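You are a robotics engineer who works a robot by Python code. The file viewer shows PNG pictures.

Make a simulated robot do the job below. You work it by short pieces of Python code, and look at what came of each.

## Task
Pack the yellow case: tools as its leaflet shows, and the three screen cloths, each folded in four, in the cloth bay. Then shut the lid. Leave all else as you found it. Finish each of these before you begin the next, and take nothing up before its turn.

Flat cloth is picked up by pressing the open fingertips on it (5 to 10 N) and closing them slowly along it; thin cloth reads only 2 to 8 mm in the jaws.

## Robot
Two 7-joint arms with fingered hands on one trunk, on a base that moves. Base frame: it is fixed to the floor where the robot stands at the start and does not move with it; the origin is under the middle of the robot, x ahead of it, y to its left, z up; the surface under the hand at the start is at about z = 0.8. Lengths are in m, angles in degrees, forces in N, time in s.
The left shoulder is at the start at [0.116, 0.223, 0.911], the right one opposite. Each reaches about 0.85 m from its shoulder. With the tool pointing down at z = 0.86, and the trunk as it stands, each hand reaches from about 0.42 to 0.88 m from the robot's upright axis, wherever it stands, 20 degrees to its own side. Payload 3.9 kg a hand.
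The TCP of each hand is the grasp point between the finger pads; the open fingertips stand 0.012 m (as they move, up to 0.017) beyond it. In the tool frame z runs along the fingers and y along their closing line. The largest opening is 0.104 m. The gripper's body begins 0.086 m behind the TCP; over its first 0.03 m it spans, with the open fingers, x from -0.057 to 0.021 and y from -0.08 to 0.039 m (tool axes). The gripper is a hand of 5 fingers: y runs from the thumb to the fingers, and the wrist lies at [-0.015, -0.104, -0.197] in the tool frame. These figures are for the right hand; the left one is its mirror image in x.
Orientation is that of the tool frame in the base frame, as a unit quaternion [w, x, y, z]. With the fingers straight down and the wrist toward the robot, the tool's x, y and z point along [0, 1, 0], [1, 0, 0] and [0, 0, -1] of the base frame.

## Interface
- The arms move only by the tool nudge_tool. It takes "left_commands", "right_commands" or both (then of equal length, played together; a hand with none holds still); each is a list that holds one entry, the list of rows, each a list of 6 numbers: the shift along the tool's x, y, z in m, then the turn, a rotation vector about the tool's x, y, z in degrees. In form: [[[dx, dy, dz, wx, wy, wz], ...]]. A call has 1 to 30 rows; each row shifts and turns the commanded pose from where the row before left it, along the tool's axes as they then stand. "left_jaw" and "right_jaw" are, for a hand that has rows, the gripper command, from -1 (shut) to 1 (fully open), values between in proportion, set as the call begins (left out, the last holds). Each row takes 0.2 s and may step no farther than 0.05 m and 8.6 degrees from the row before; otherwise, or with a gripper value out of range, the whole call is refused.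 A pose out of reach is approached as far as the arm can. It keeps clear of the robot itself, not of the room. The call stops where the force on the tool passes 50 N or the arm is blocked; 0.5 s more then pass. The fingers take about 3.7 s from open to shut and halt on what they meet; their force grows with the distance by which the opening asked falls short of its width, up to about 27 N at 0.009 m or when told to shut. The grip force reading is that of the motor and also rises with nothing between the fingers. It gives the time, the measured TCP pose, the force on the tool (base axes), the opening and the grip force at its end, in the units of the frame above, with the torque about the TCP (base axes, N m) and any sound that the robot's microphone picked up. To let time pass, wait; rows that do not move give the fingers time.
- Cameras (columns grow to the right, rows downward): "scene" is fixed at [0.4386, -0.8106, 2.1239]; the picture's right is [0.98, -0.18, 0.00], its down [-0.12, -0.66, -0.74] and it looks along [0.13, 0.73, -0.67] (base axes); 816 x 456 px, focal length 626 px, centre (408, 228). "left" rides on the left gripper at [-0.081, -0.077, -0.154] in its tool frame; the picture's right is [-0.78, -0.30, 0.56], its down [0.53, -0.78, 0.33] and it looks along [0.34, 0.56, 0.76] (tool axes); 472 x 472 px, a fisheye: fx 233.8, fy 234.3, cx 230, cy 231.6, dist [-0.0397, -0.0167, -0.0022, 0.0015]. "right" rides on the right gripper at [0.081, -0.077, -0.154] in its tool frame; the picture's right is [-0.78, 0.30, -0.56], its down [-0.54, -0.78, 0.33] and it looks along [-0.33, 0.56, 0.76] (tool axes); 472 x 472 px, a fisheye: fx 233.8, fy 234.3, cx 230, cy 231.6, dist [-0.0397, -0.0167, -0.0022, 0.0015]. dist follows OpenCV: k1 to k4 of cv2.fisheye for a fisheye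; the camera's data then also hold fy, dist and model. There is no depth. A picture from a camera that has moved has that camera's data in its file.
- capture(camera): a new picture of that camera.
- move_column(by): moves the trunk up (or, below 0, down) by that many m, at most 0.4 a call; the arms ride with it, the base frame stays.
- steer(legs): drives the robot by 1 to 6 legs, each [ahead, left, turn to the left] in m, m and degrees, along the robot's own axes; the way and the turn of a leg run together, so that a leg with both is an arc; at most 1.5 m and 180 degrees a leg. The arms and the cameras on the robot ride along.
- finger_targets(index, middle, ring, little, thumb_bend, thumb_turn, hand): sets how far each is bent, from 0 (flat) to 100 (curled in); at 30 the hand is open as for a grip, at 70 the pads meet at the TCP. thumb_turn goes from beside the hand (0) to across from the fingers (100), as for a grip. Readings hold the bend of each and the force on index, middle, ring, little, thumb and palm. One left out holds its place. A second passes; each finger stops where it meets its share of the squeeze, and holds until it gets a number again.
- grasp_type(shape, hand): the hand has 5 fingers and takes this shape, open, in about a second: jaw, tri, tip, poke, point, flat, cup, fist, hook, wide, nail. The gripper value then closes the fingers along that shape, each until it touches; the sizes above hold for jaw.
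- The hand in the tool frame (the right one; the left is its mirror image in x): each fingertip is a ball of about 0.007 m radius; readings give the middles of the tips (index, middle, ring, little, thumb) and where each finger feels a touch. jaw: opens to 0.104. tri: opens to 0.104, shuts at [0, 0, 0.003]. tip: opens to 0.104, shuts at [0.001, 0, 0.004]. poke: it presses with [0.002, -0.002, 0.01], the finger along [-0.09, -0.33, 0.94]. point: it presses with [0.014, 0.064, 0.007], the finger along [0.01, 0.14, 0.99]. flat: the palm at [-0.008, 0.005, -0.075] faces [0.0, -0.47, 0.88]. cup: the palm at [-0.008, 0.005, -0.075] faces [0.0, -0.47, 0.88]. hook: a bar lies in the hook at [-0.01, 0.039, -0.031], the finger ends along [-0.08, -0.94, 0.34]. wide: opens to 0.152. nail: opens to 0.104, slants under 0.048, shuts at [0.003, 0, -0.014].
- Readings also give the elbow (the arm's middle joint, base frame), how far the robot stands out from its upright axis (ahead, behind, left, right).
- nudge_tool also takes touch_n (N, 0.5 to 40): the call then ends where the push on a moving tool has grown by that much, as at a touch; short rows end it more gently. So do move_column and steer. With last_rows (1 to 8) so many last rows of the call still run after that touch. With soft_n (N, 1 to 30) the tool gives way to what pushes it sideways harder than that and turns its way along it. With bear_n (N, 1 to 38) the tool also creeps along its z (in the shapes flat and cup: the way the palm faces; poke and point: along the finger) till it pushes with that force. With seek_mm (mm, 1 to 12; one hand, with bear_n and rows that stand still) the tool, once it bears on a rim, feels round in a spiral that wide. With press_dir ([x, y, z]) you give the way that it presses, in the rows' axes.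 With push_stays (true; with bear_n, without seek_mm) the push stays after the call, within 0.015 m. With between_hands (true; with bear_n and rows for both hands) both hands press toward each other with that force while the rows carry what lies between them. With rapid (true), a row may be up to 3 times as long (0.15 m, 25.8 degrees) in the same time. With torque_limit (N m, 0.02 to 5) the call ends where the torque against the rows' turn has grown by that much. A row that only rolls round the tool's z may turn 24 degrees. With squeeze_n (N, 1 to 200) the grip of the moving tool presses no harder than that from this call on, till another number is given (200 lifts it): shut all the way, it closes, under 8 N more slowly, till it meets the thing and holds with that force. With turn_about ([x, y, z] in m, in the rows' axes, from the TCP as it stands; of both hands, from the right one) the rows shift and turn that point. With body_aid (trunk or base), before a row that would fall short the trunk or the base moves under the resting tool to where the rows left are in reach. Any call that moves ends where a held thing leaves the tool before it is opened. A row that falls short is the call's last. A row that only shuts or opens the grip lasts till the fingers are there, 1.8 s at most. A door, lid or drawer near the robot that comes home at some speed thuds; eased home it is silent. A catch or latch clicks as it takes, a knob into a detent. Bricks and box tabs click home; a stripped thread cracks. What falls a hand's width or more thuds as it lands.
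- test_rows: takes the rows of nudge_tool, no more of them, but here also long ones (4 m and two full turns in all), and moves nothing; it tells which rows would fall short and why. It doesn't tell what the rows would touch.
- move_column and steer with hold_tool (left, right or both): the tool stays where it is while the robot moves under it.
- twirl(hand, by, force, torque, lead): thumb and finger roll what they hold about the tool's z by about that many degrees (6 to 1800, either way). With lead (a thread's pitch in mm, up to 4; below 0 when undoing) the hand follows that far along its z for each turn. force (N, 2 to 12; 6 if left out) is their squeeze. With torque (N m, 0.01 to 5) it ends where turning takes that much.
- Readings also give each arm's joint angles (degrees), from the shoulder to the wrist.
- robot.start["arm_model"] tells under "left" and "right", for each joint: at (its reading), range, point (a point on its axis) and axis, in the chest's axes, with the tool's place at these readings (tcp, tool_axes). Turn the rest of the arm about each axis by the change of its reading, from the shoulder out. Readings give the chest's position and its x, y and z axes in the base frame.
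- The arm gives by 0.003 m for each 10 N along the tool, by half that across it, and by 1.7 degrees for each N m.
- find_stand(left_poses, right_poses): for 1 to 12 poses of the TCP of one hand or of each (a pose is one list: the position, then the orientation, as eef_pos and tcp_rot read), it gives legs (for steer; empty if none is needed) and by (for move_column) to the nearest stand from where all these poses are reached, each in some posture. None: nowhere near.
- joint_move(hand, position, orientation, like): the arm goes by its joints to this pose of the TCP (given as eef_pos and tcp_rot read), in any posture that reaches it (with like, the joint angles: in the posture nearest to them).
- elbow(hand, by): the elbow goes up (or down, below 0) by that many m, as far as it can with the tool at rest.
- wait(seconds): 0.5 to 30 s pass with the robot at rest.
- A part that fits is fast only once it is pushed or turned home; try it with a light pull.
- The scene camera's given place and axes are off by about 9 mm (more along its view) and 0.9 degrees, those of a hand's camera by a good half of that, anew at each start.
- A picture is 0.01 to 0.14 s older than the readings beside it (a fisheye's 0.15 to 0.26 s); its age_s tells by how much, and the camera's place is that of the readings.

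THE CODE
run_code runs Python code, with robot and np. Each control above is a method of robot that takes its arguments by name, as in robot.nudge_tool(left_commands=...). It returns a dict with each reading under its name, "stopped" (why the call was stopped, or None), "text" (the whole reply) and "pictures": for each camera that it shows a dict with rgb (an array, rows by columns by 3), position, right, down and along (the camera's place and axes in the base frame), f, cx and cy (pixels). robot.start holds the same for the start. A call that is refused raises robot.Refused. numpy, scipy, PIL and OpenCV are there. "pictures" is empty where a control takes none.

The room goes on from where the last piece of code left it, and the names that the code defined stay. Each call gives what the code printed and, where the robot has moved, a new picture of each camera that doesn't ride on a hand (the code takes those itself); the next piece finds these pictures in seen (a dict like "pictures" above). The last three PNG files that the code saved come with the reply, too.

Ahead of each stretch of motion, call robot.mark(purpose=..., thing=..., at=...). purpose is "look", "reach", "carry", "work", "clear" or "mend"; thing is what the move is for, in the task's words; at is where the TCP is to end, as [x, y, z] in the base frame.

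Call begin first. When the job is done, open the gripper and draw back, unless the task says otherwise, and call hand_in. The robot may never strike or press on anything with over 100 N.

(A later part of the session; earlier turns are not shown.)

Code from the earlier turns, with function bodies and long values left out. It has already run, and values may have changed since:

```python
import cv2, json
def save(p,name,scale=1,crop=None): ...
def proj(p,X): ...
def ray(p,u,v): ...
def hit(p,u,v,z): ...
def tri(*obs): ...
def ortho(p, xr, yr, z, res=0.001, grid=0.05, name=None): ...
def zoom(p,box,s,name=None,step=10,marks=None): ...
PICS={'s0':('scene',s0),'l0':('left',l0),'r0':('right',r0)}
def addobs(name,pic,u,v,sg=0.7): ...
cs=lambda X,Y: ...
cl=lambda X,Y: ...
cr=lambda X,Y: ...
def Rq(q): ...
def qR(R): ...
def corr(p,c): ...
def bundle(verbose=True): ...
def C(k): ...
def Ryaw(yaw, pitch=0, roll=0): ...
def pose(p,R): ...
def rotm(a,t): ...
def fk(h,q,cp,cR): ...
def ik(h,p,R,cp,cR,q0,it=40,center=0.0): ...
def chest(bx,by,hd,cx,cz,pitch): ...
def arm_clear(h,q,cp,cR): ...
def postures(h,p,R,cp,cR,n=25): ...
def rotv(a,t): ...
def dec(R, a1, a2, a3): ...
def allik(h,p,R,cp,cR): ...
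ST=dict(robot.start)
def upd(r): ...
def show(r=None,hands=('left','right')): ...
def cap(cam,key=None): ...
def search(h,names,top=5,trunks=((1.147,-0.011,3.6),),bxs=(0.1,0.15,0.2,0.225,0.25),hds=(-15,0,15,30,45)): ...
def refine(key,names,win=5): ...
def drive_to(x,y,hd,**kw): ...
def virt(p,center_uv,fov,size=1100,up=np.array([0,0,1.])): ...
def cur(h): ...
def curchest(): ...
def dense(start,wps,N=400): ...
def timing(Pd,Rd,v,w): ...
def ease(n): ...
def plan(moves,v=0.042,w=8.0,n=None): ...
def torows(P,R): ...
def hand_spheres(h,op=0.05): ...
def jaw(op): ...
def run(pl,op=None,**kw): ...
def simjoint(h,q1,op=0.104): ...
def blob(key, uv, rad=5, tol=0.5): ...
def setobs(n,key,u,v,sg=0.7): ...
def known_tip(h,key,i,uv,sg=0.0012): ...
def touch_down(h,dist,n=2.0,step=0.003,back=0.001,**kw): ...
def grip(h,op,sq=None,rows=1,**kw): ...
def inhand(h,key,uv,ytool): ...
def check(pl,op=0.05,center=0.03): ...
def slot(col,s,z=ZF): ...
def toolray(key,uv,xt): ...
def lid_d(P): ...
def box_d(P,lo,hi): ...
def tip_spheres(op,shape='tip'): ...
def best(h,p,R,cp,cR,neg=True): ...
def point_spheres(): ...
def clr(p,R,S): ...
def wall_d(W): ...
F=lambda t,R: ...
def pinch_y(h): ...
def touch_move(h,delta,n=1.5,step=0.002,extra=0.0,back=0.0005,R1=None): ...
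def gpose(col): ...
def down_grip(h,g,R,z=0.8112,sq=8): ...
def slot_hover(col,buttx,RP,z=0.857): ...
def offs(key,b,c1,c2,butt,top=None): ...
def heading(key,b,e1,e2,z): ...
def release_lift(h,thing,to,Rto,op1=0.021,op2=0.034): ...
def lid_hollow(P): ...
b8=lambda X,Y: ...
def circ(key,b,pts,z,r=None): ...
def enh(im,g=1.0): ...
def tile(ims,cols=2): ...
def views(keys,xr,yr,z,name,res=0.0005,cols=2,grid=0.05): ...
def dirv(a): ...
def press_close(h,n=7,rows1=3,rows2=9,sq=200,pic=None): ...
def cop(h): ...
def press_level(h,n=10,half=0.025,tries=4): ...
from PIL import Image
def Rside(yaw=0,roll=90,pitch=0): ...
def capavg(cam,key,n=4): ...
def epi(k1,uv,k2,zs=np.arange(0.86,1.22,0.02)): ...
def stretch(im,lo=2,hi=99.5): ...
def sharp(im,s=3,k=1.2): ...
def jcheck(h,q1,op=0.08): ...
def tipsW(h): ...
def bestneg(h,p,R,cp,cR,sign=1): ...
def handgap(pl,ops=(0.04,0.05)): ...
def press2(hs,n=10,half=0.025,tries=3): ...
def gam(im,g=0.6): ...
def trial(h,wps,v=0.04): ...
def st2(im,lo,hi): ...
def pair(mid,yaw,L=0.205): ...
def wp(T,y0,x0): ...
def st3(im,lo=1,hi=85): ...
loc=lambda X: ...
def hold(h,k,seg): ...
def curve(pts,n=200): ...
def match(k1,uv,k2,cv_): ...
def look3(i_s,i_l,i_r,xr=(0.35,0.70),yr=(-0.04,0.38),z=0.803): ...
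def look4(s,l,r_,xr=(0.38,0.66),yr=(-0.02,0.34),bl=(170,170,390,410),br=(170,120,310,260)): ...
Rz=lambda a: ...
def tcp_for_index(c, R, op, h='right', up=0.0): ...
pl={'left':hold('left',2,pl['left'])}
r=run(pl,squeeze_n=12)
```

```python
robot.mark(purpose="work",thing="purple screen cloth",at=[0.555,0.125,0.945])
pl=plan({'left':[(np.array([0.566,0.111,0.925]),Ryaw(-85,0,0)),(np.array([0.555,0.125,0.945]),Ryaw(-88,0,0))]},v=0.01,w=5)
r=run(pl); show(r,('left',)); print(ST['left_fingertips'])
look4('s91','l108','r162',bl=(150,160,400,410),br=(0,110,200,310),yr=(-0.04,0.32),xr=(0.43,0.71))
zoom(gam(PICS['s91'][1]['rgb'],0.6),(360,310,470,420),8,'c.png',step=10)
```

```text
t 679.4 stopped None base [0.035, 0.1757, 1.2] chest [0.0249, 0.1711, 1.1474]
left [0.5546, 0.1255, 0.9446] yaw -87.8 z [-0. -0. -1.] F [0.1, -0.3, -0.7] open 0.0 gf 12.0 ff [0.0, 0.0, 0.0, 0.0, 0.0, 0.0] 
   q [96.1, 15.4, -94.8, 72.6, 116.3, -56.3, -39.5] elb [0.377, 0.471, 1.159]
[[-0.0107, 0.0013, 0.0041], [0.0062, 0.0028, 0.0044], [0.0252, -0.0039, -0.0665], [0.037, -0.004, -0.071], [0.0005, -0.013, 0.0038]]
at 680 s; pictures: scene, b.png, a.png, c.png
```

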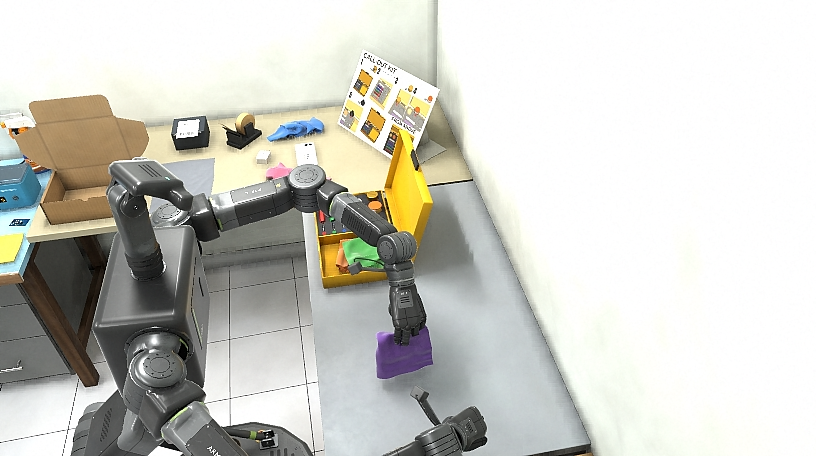

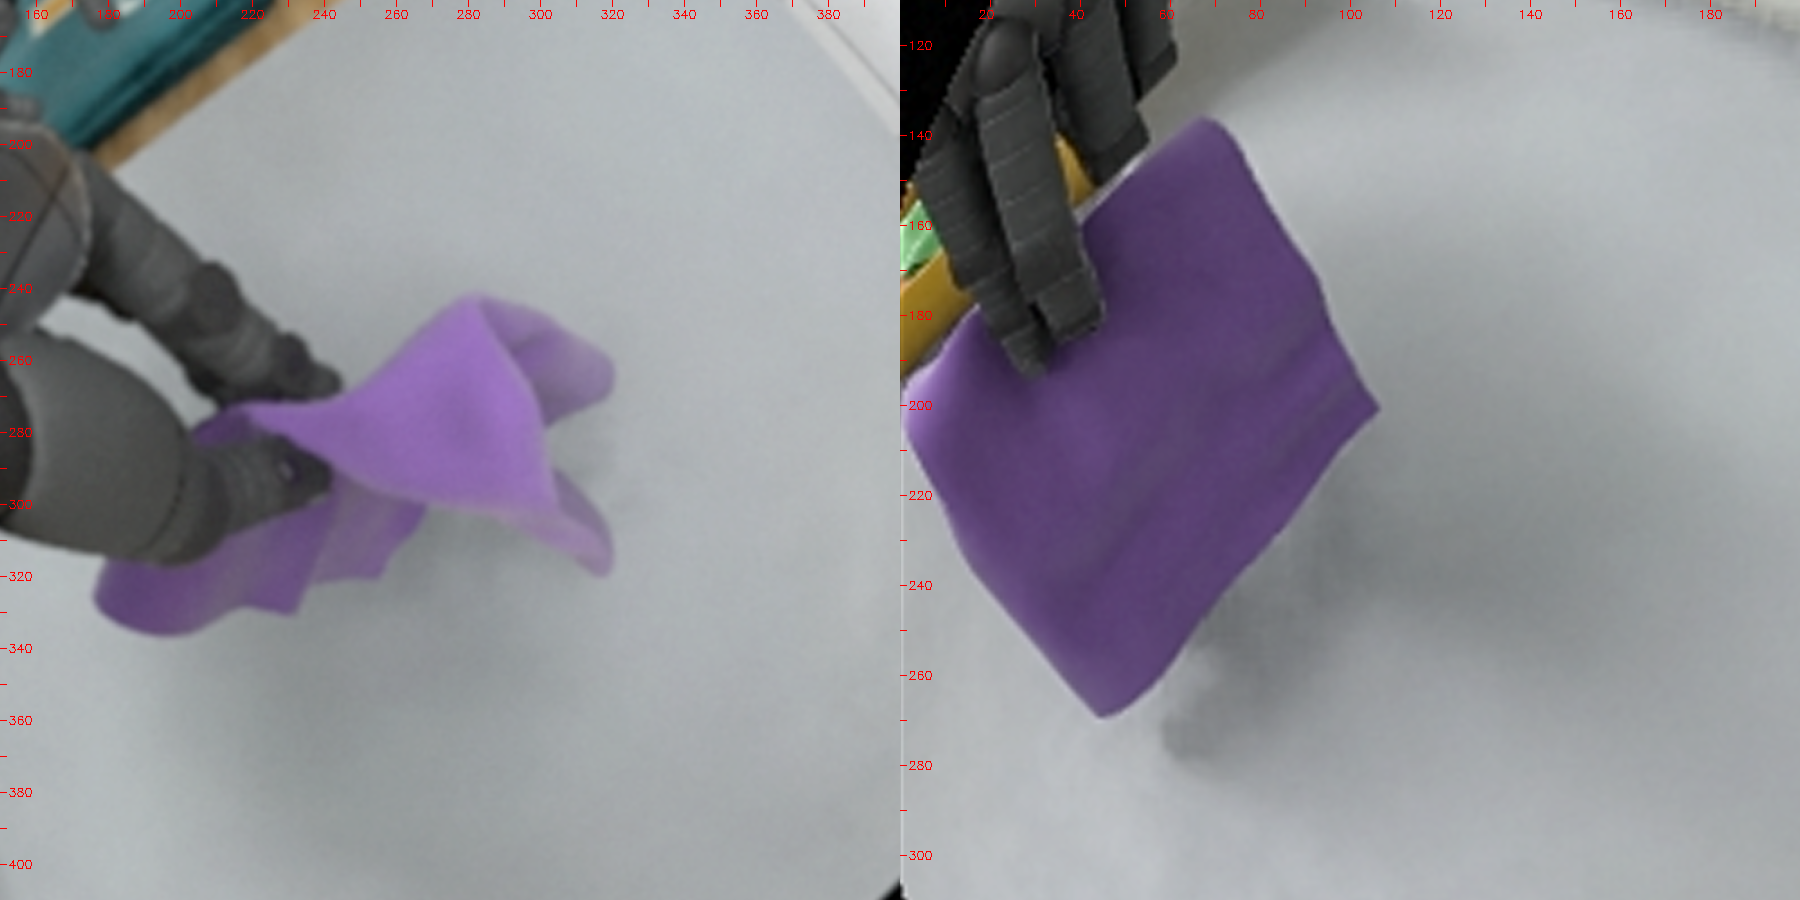

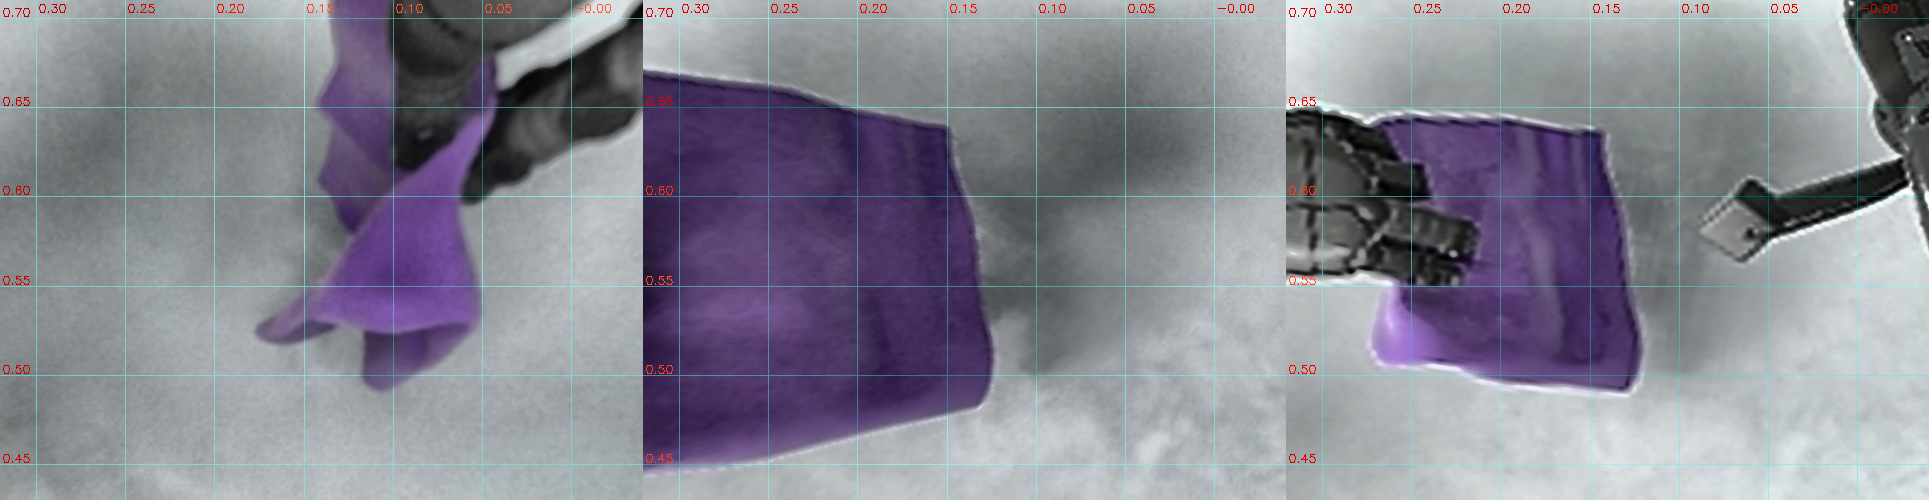

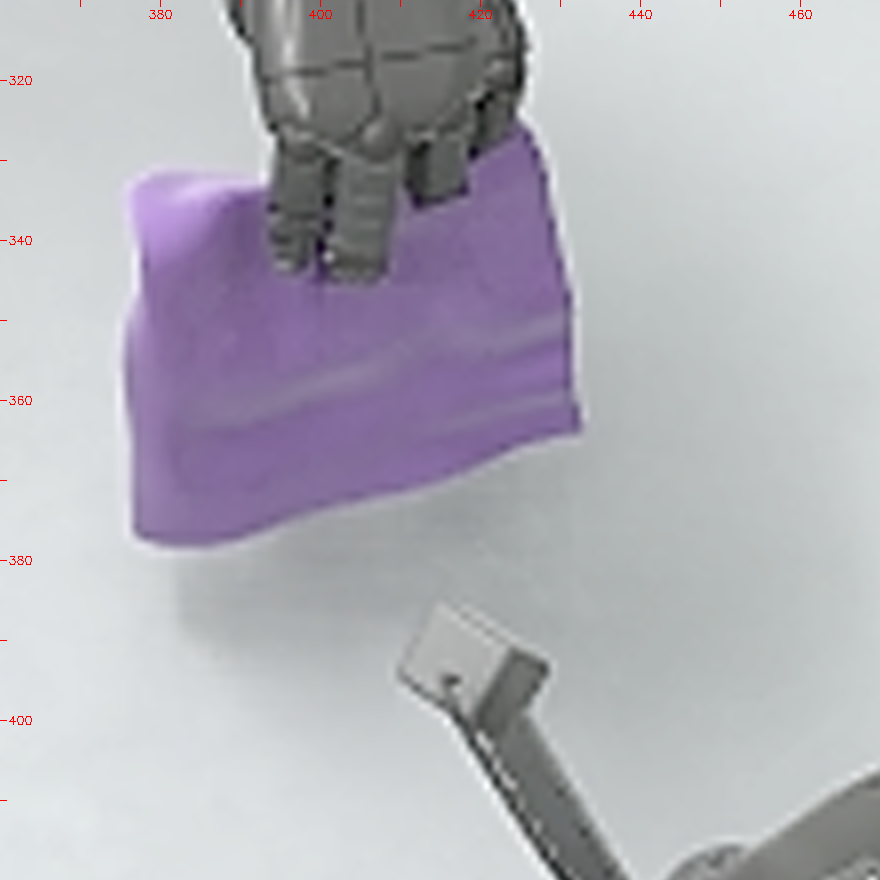

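```python
robot.mark(purpose="carry",thing="purple screen cloth",at=[0.488,0.365,0.874])
Rl=Ryaw(-89,0,0)
wps=[(np.array([0.51,0.165,0.94]),Rl),(np.array([0.49,0.215,0.922]),Rl),(np.array([0.488,0.29,0.895]),Rl),(np.array([0.488,0.365,0.872]),Rl)]
pl=plan({'left':wps},v=0.015,w=5); ok=check(pl,0.0)
if ok:
    r=run(pl); show(r,('left',)); print(ST['left_fingertips'])
    look4('s92','l109','r163',bl=(130,140,400,410),br=(0,110,200,310),yr=(0.16,0.52),xr=(0.36,0.64))
    zoom(gam(PICS['s92'][1]['rgb'],0.6),(310,220,430,350),7,'c.png',step=10)
```

```text
left rows 20 ok True jmargin 39 arm-lid 0.114 hand-lid 0.114 (row 20) zmin 0.860 wall 0.336 elbz 1.09 q [76.0, 54.0, -79.0, 95.0, 110.0, -65.0, -57.0] elb [0.25 0.65 1.09]
test: every row is in reach
t 685.2 stopped None base [0.035, 0.1757, 1.2] chest [0.0244, 0.1724, 1.1466]
left [0.4886, 0.3647, 0.8714] yaw -89.2 z [-0. -0. -1.] F [0.3, -0.1, -0.3] open 0.0 gf 12.1 ff [0.0, 0.0, 0.0, 0.1, 0.1, 0.1] 
   q [88.4, 53.2, -96.2, 95.2, 117.8, -57.6, -59.9] elb [0.264, 0.651, 1.124]
[[-0.0107, 0.0013, 0.0041], [0.0062, 0.0028, 0.0044], [0.0252, -0.0039, -0.0665], [0.037, -0.004, -0.071], [0.0005, -0.013, 0.0038]]
at 685 s; pictures: scene, b.png, a.png, c.png
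```

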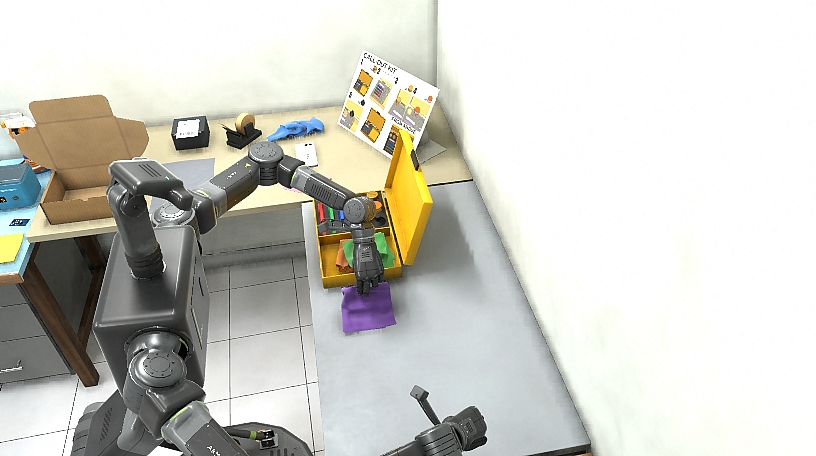

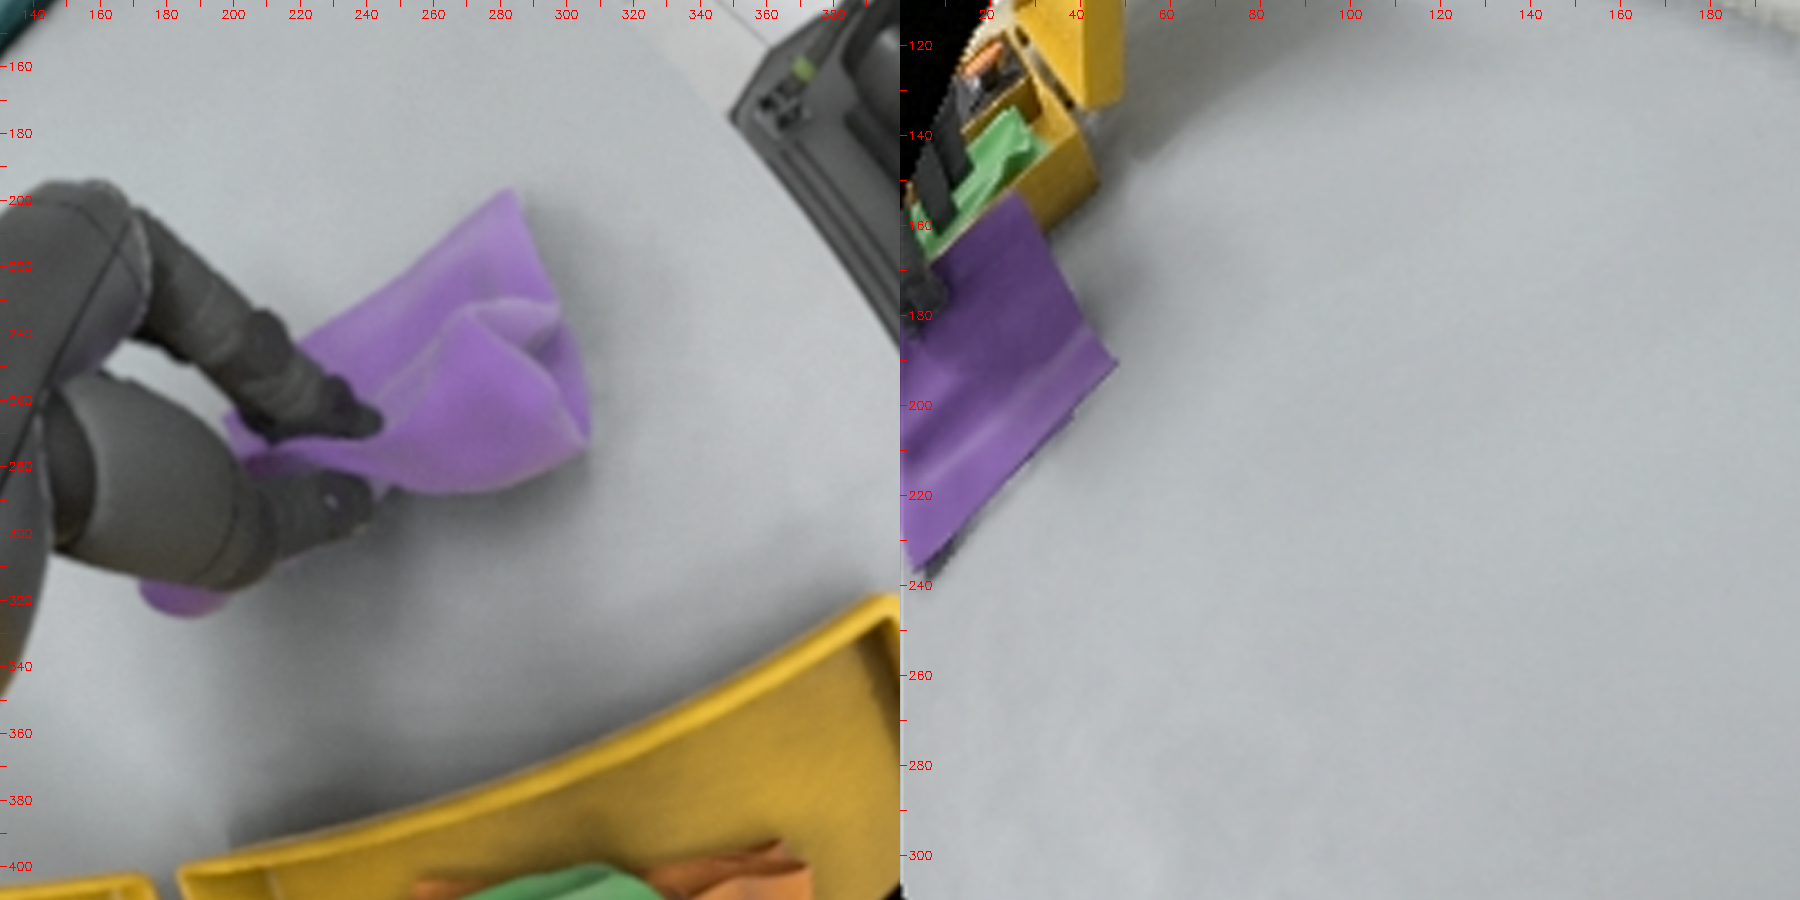

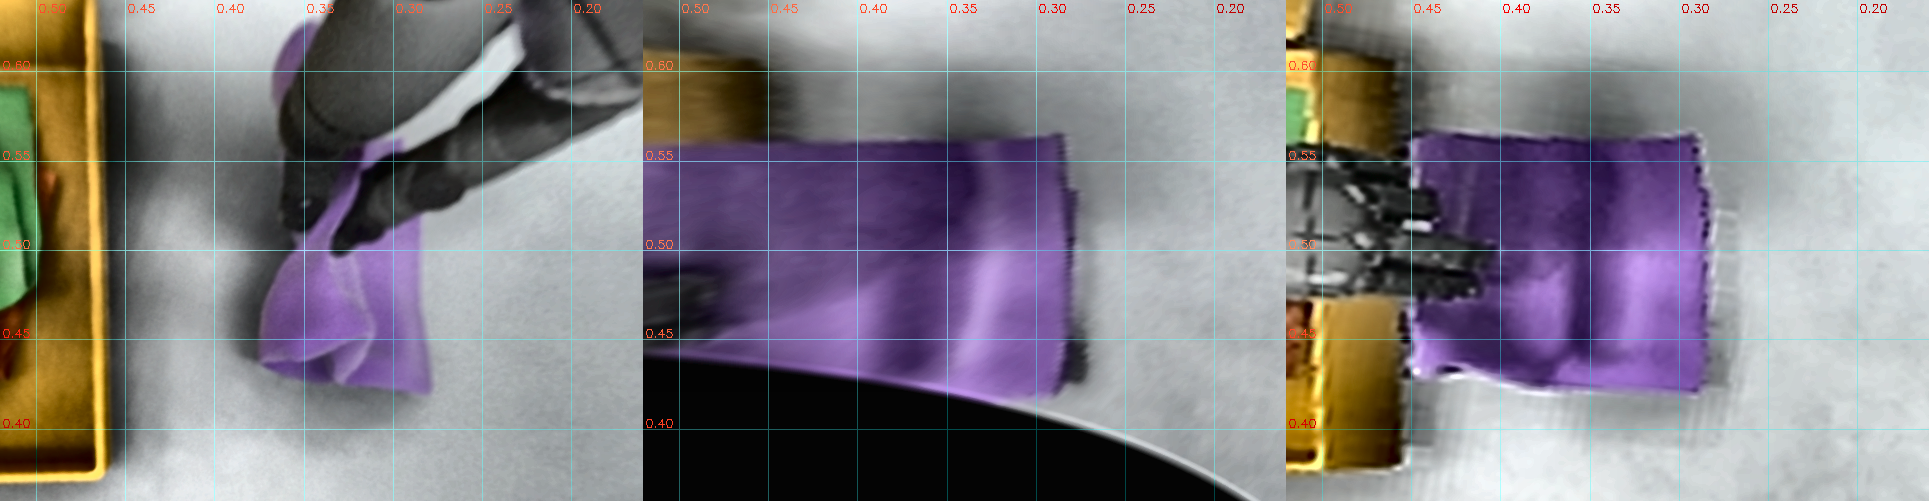

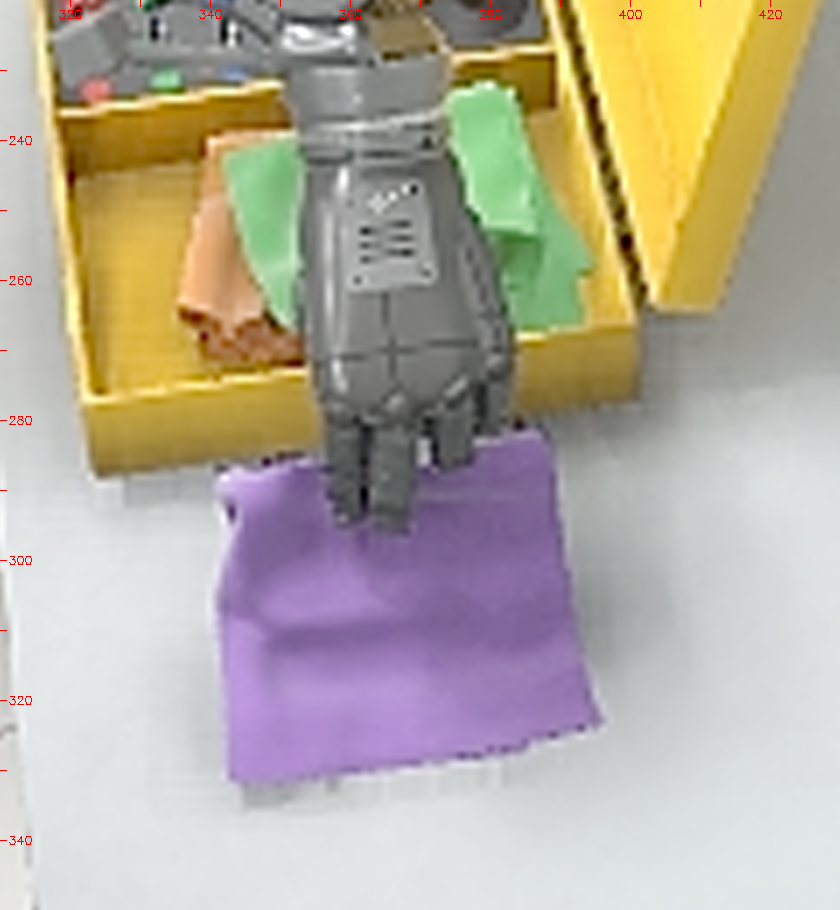

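```python
robot.mark(purpose="carry",thing="purple screen cloth",at=[0.488,0.594,0.87])
wps=[(np.array([0.488,0.405,0.879]),Ryaw(-89,-7,0)),(np.array([0.488,0.48,0.885]),Ryaw(-89,-12,0)),(np.array([0.487,0.55,0.881]),Ryaw(-89,-15,0)),(np.array([0.486,0.592,0.872]),Ryaw(-89,-16,0))]
pl=plan({'left':wps},v=0.015,w=5); ok=check(pl,0.0)
print(wps[-1][1][:,2])
```

```text
left rows 17 ok True jmargin 23 arm-lid 0.100 hand-lid 0.078 (row 17) zmin 0.858 wall 0.399 elbz 1.08 q [68.0, 63.0, -68.0, 56.0, 134.0, -92.0, -102.0] elb [0.2  0.68 1.08]
test: every row is in reach
[ 0.00481054 -0.27559537 -0.9612617 ]
at 685 s; pictures: scene
```

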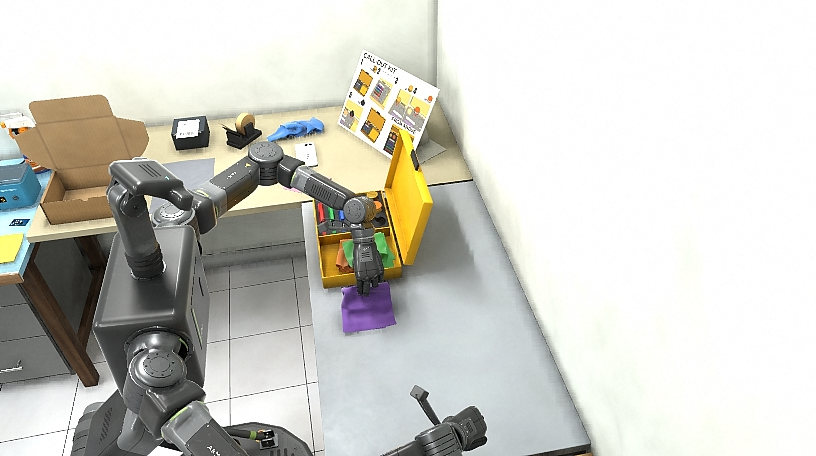

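```python
r=run(pl); show(r,('left',)); print(ST['left_fingertips'])
def lookbay(s,l,z=0.835,bl=(100,100,440,440)):
    capavg('scene',s,6); capavg('left',l,3)
    a=zoom(gam(PICS[l][1]['rgb'],0.8),bl,900/(bl[3]-bl[1]),step=10)
    c=zoom(gam(PICS[s][1]['rgb'],0.75),(305,185,425,305),7.5,step=10)
    Image.fromarray(tile([a,c],2)).save('b.png')
    views([l,s],(0.36,0.64),(0.42,0.70),z,'a.png',res=0.0004,cols=2)
lookbay('s93','l110')
```

```text
t 689.2 stopped None base [0.035, 0.1757, 1.2] chest [0.0239, 0.1733, 1.1477]
left [0.4855, 0.5933, 0.8708] yaw -89.0 z [ 0.   -0.27 -0.96] F [-0.2, 0.3, 0.0] open 0.0 gf 11.7 ff [0.0, 0.1, 0.0, 0.0, 0.1, 0.0] 
   q [76.6, 63.9, -85.3, 57.0, 141.9, -88.0, -104.7] elb [0.207, 0.685, 1.1]
[[-0.0107, 0.0013, 0.0041], [0.0062, 0.0028, 0.0044], [0.0252, -0.0039, -0.0665], [0.037, -0.004, -0.071], [0.0005, -0.013, 0.0038]]
at 689 s; pictures: scene, b.png, a.png
```

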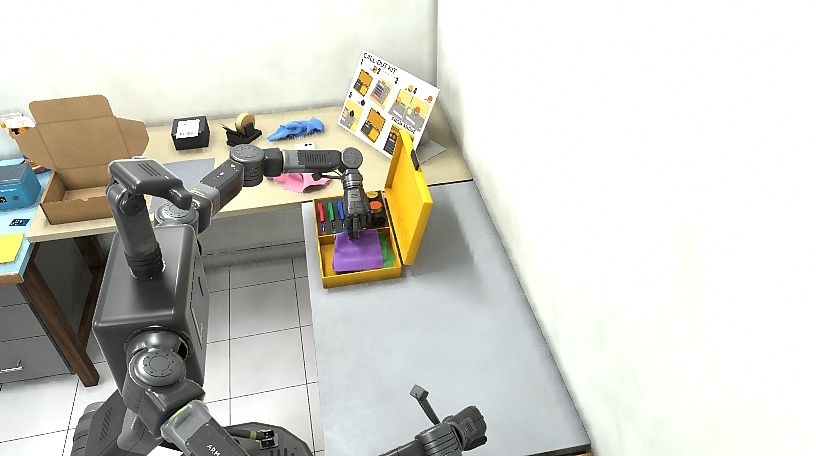

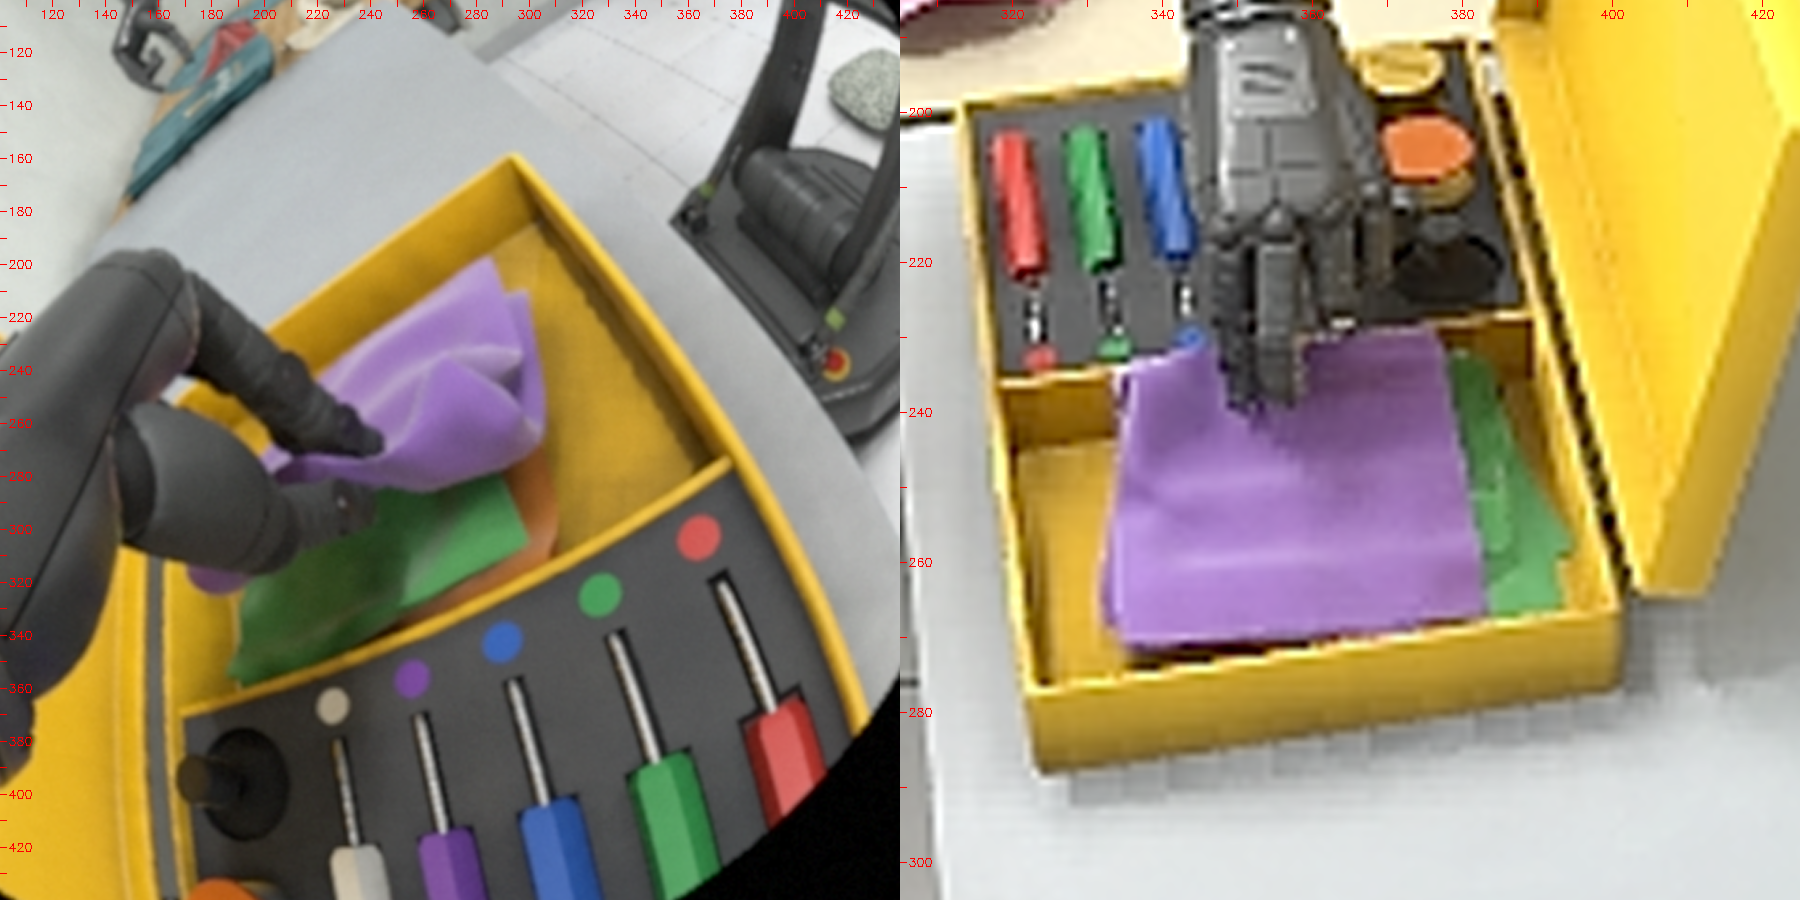

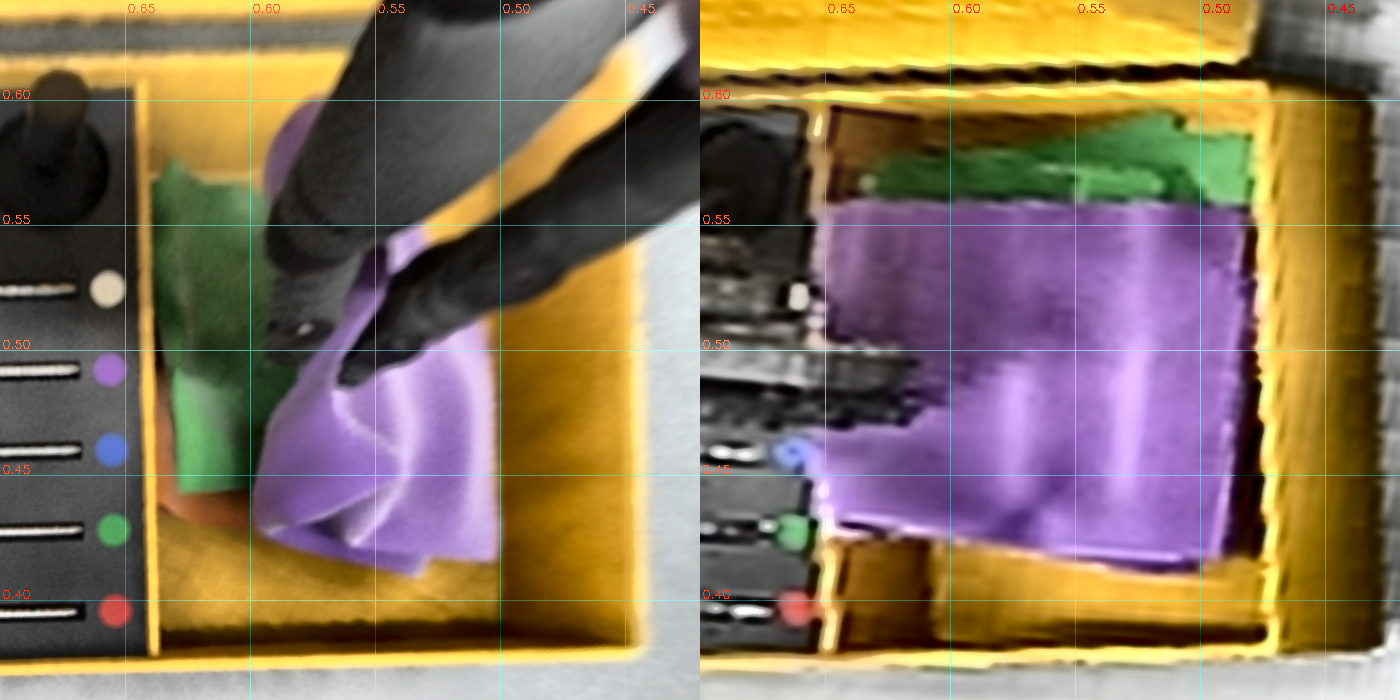

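```python
robot.mark(purpose="carry",thing="purple screen cloth",at=[0.486,0.598,0.857])
Rl=cur('left')[1]
r=run(plan({'left':[(np.array([0.486,0.598,0.858]),Rl)]},v=0.01,w=5))
robot.mark(purpose="clear",thing="purple screen cloth",at=[0.48,0.60,0.95])
r=upd(robot.nudge_tool(left_commands=[[[0]*6]*4],left_jaw=jaw(0.028))); show(r,('left',))
wps=[(np.array([0.486,0.608,0.878]),Rl),(np.array([0.484,0.615,0.91]),Ryaw(-85,-12,0)),(np.array([0.485,0.612,0.95]),Ryaw(-70,-6,0))]
pl=plan({'left':wps},v=0.018,w=6); ok=check(pl,0.028)
if ok:
    r=run(pl); show(r,('left',))
    lookbay('s94','l111',bl=(130,130,430,430))
```

```text
t 691.7 stopped None base [0.035, 0.1757, 1.2] chest [0.0239, 0.1733, 1.1477]
left [0.4859, 0.5975, 0.8572] yaw -89.0 z [ 0.   -0.27 -0.96] F [0.4, 0.1, 0.0] open 0.0283 gf 0.0 ff [0.1, 0.0, 0.0, 0.1, 0.1, 0.0] 
   q [75.0, 62.8, -85.1, 54.5, 141.9, -88.2, -106.7] elb [0.211, 0.682, 1.094]
left rows 8 ok True jmargin 22 arm-lid 0.096 hand-lid 0.075 (row 0) zmin 0.840 wall 0.399 elbz 1.09 q [80.0, 75.0, -75.0, 75.0, 127.0, -79.0, -75.0] elb [0.15 0.71 1.13]
test: every row is in reach
t 694.0 stopped None base [0.035, 0.1757, 1.2] chest [0.024, 0.1734, 1.1465]
left [0.4857, 0.6126, 0.9505] yaw -70.2 z [ 0.04 -0.11 -0.99] F [0.0, 0.0, 0.2] open 0.0283 gf 0.0 ff [0.1, 0.1, 0.1, 0.0, 0.1, 0.0] 
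   q [88.7, 75.3, -85.1, 75.5, 130.7, -77.0, -76.3] elb [0.154, 0.71, 1.138]
at 694 s; pictures: scene, b.png, a.png
```

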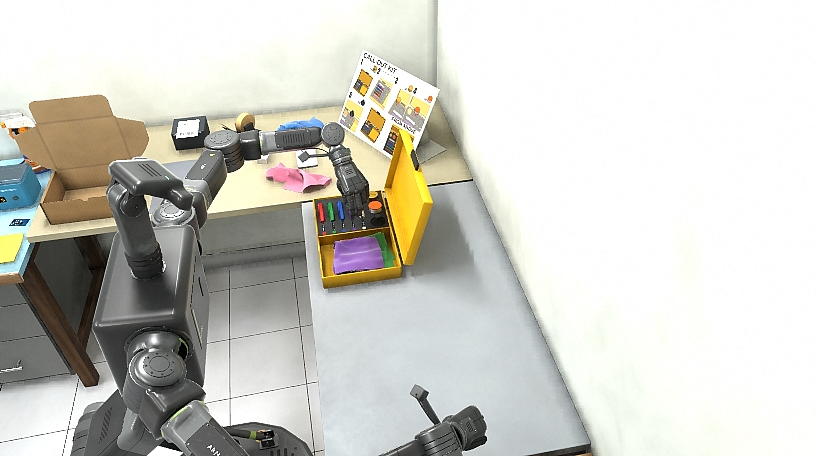

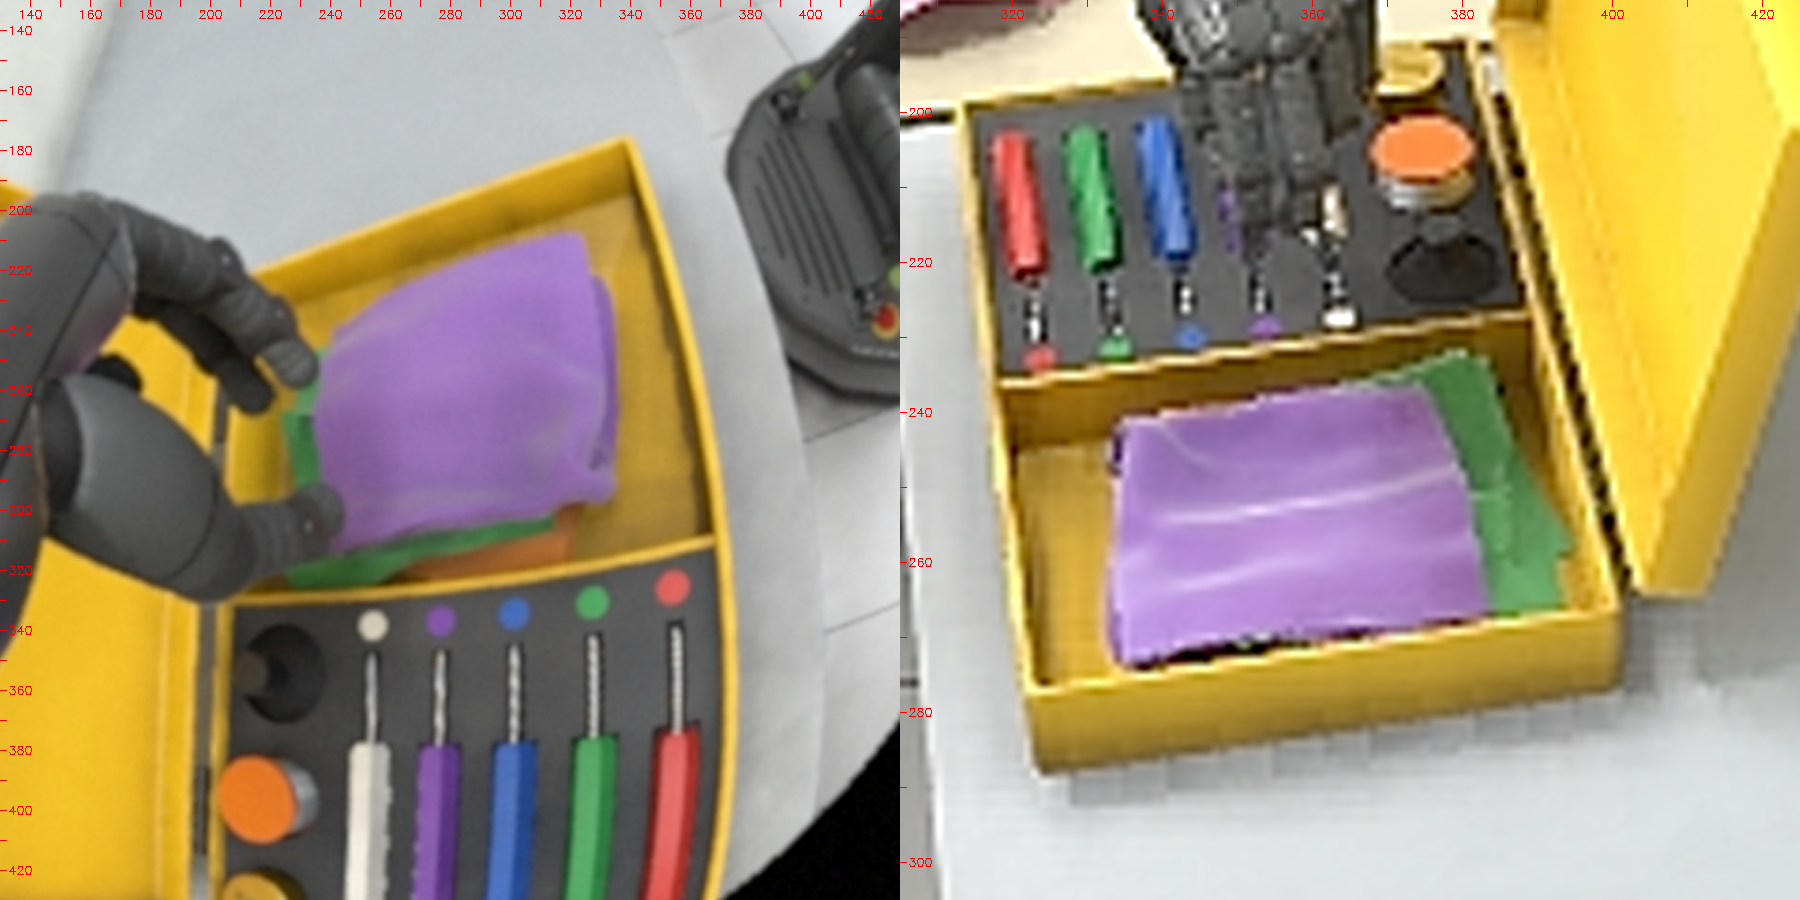

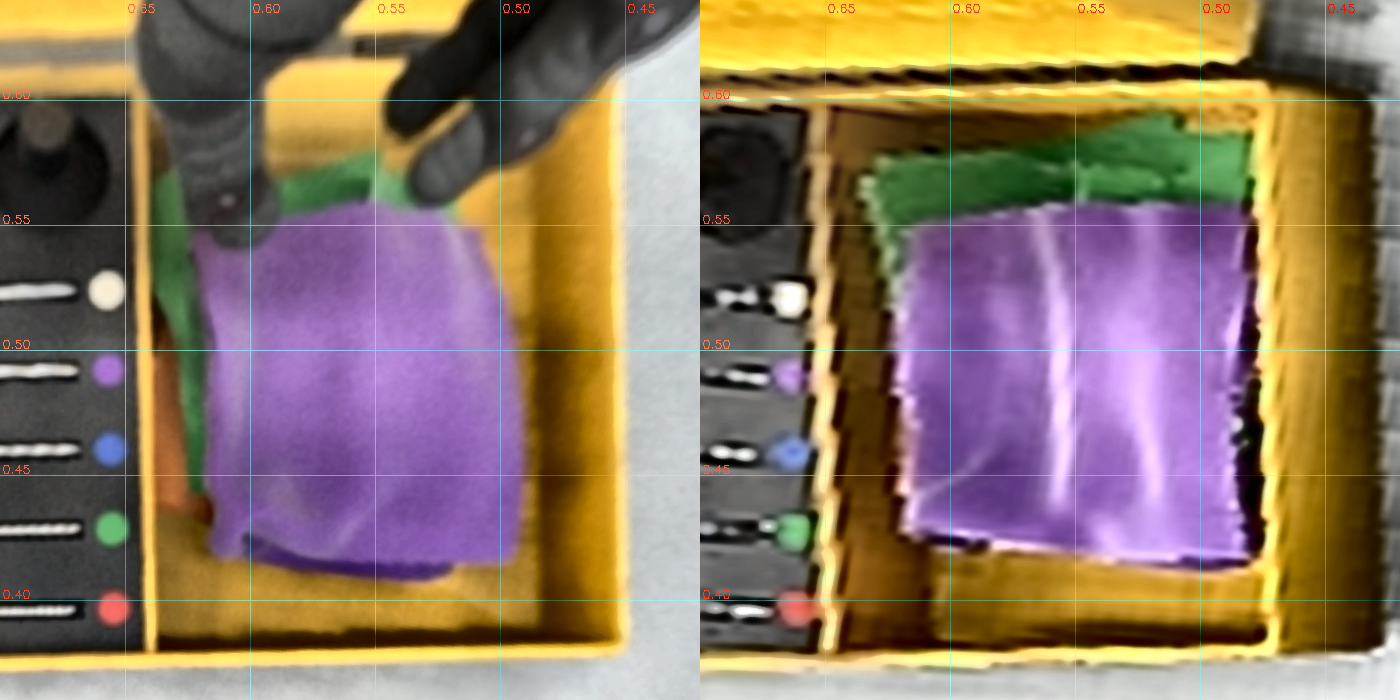

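```python
Lc=hit(C('s94'),388,103,0.98); print(Lc)
cand=[]
for k,(cam,p) in PICS.items():
    if cam=='scene': continue
    c=C(k); d=Lc-c['position']; n=np.linalg.norm(d); ang=np.degrees(np.arccos(d@np.array(c['along'])/n))
    if ang<48: cand.append((round(n,3),round(ang),k,np.round(c['position'],2).tolist()))
cand.sort(); print(cand[:8])
ims=[]
for n,a,k,_ in cand[:2]:
    uv=proj(C(k),Lc); ims.append(virt(C(k),uv,min(70,2*np.degrees(np.arctan(0.2/n))),size=950))
Image.fromarray(tile(ims,2)).save('a.png')
capavg('scene','s95',12); zoom(PICS['s95'][1],(330,45,445,165),9,'b.png',step=0)
```

```text
[0.67168306 1.14792864 0.98      ]
[(np.float64(0.564), 30, 'l2', [0.3, 0.94, 1.34]), (np.float64(0.585), 37, 'r2', [0.41, 0.76, 1.33]), (np.float64(0.659), 46, 'r6', [0.55, 0.56, 1.24]), (np.float64(0.659), 46, 'r7', [0.55, 0.56, 1.24]), (np.float64(0.731), 40, 'l28', [0.5, 0.45, 1.1]), (np.float64(0.769), 34, 'l3', [0.41, 0.52, 1.34]), (np.float64(0.81), 41, 'r3', [0.61, 0.41, 1.31]), (np.float64(0.862), 47, 'r16', [0.42, 0.33, 1.06])]
at 694 s; pictures: a.png, b.png
```

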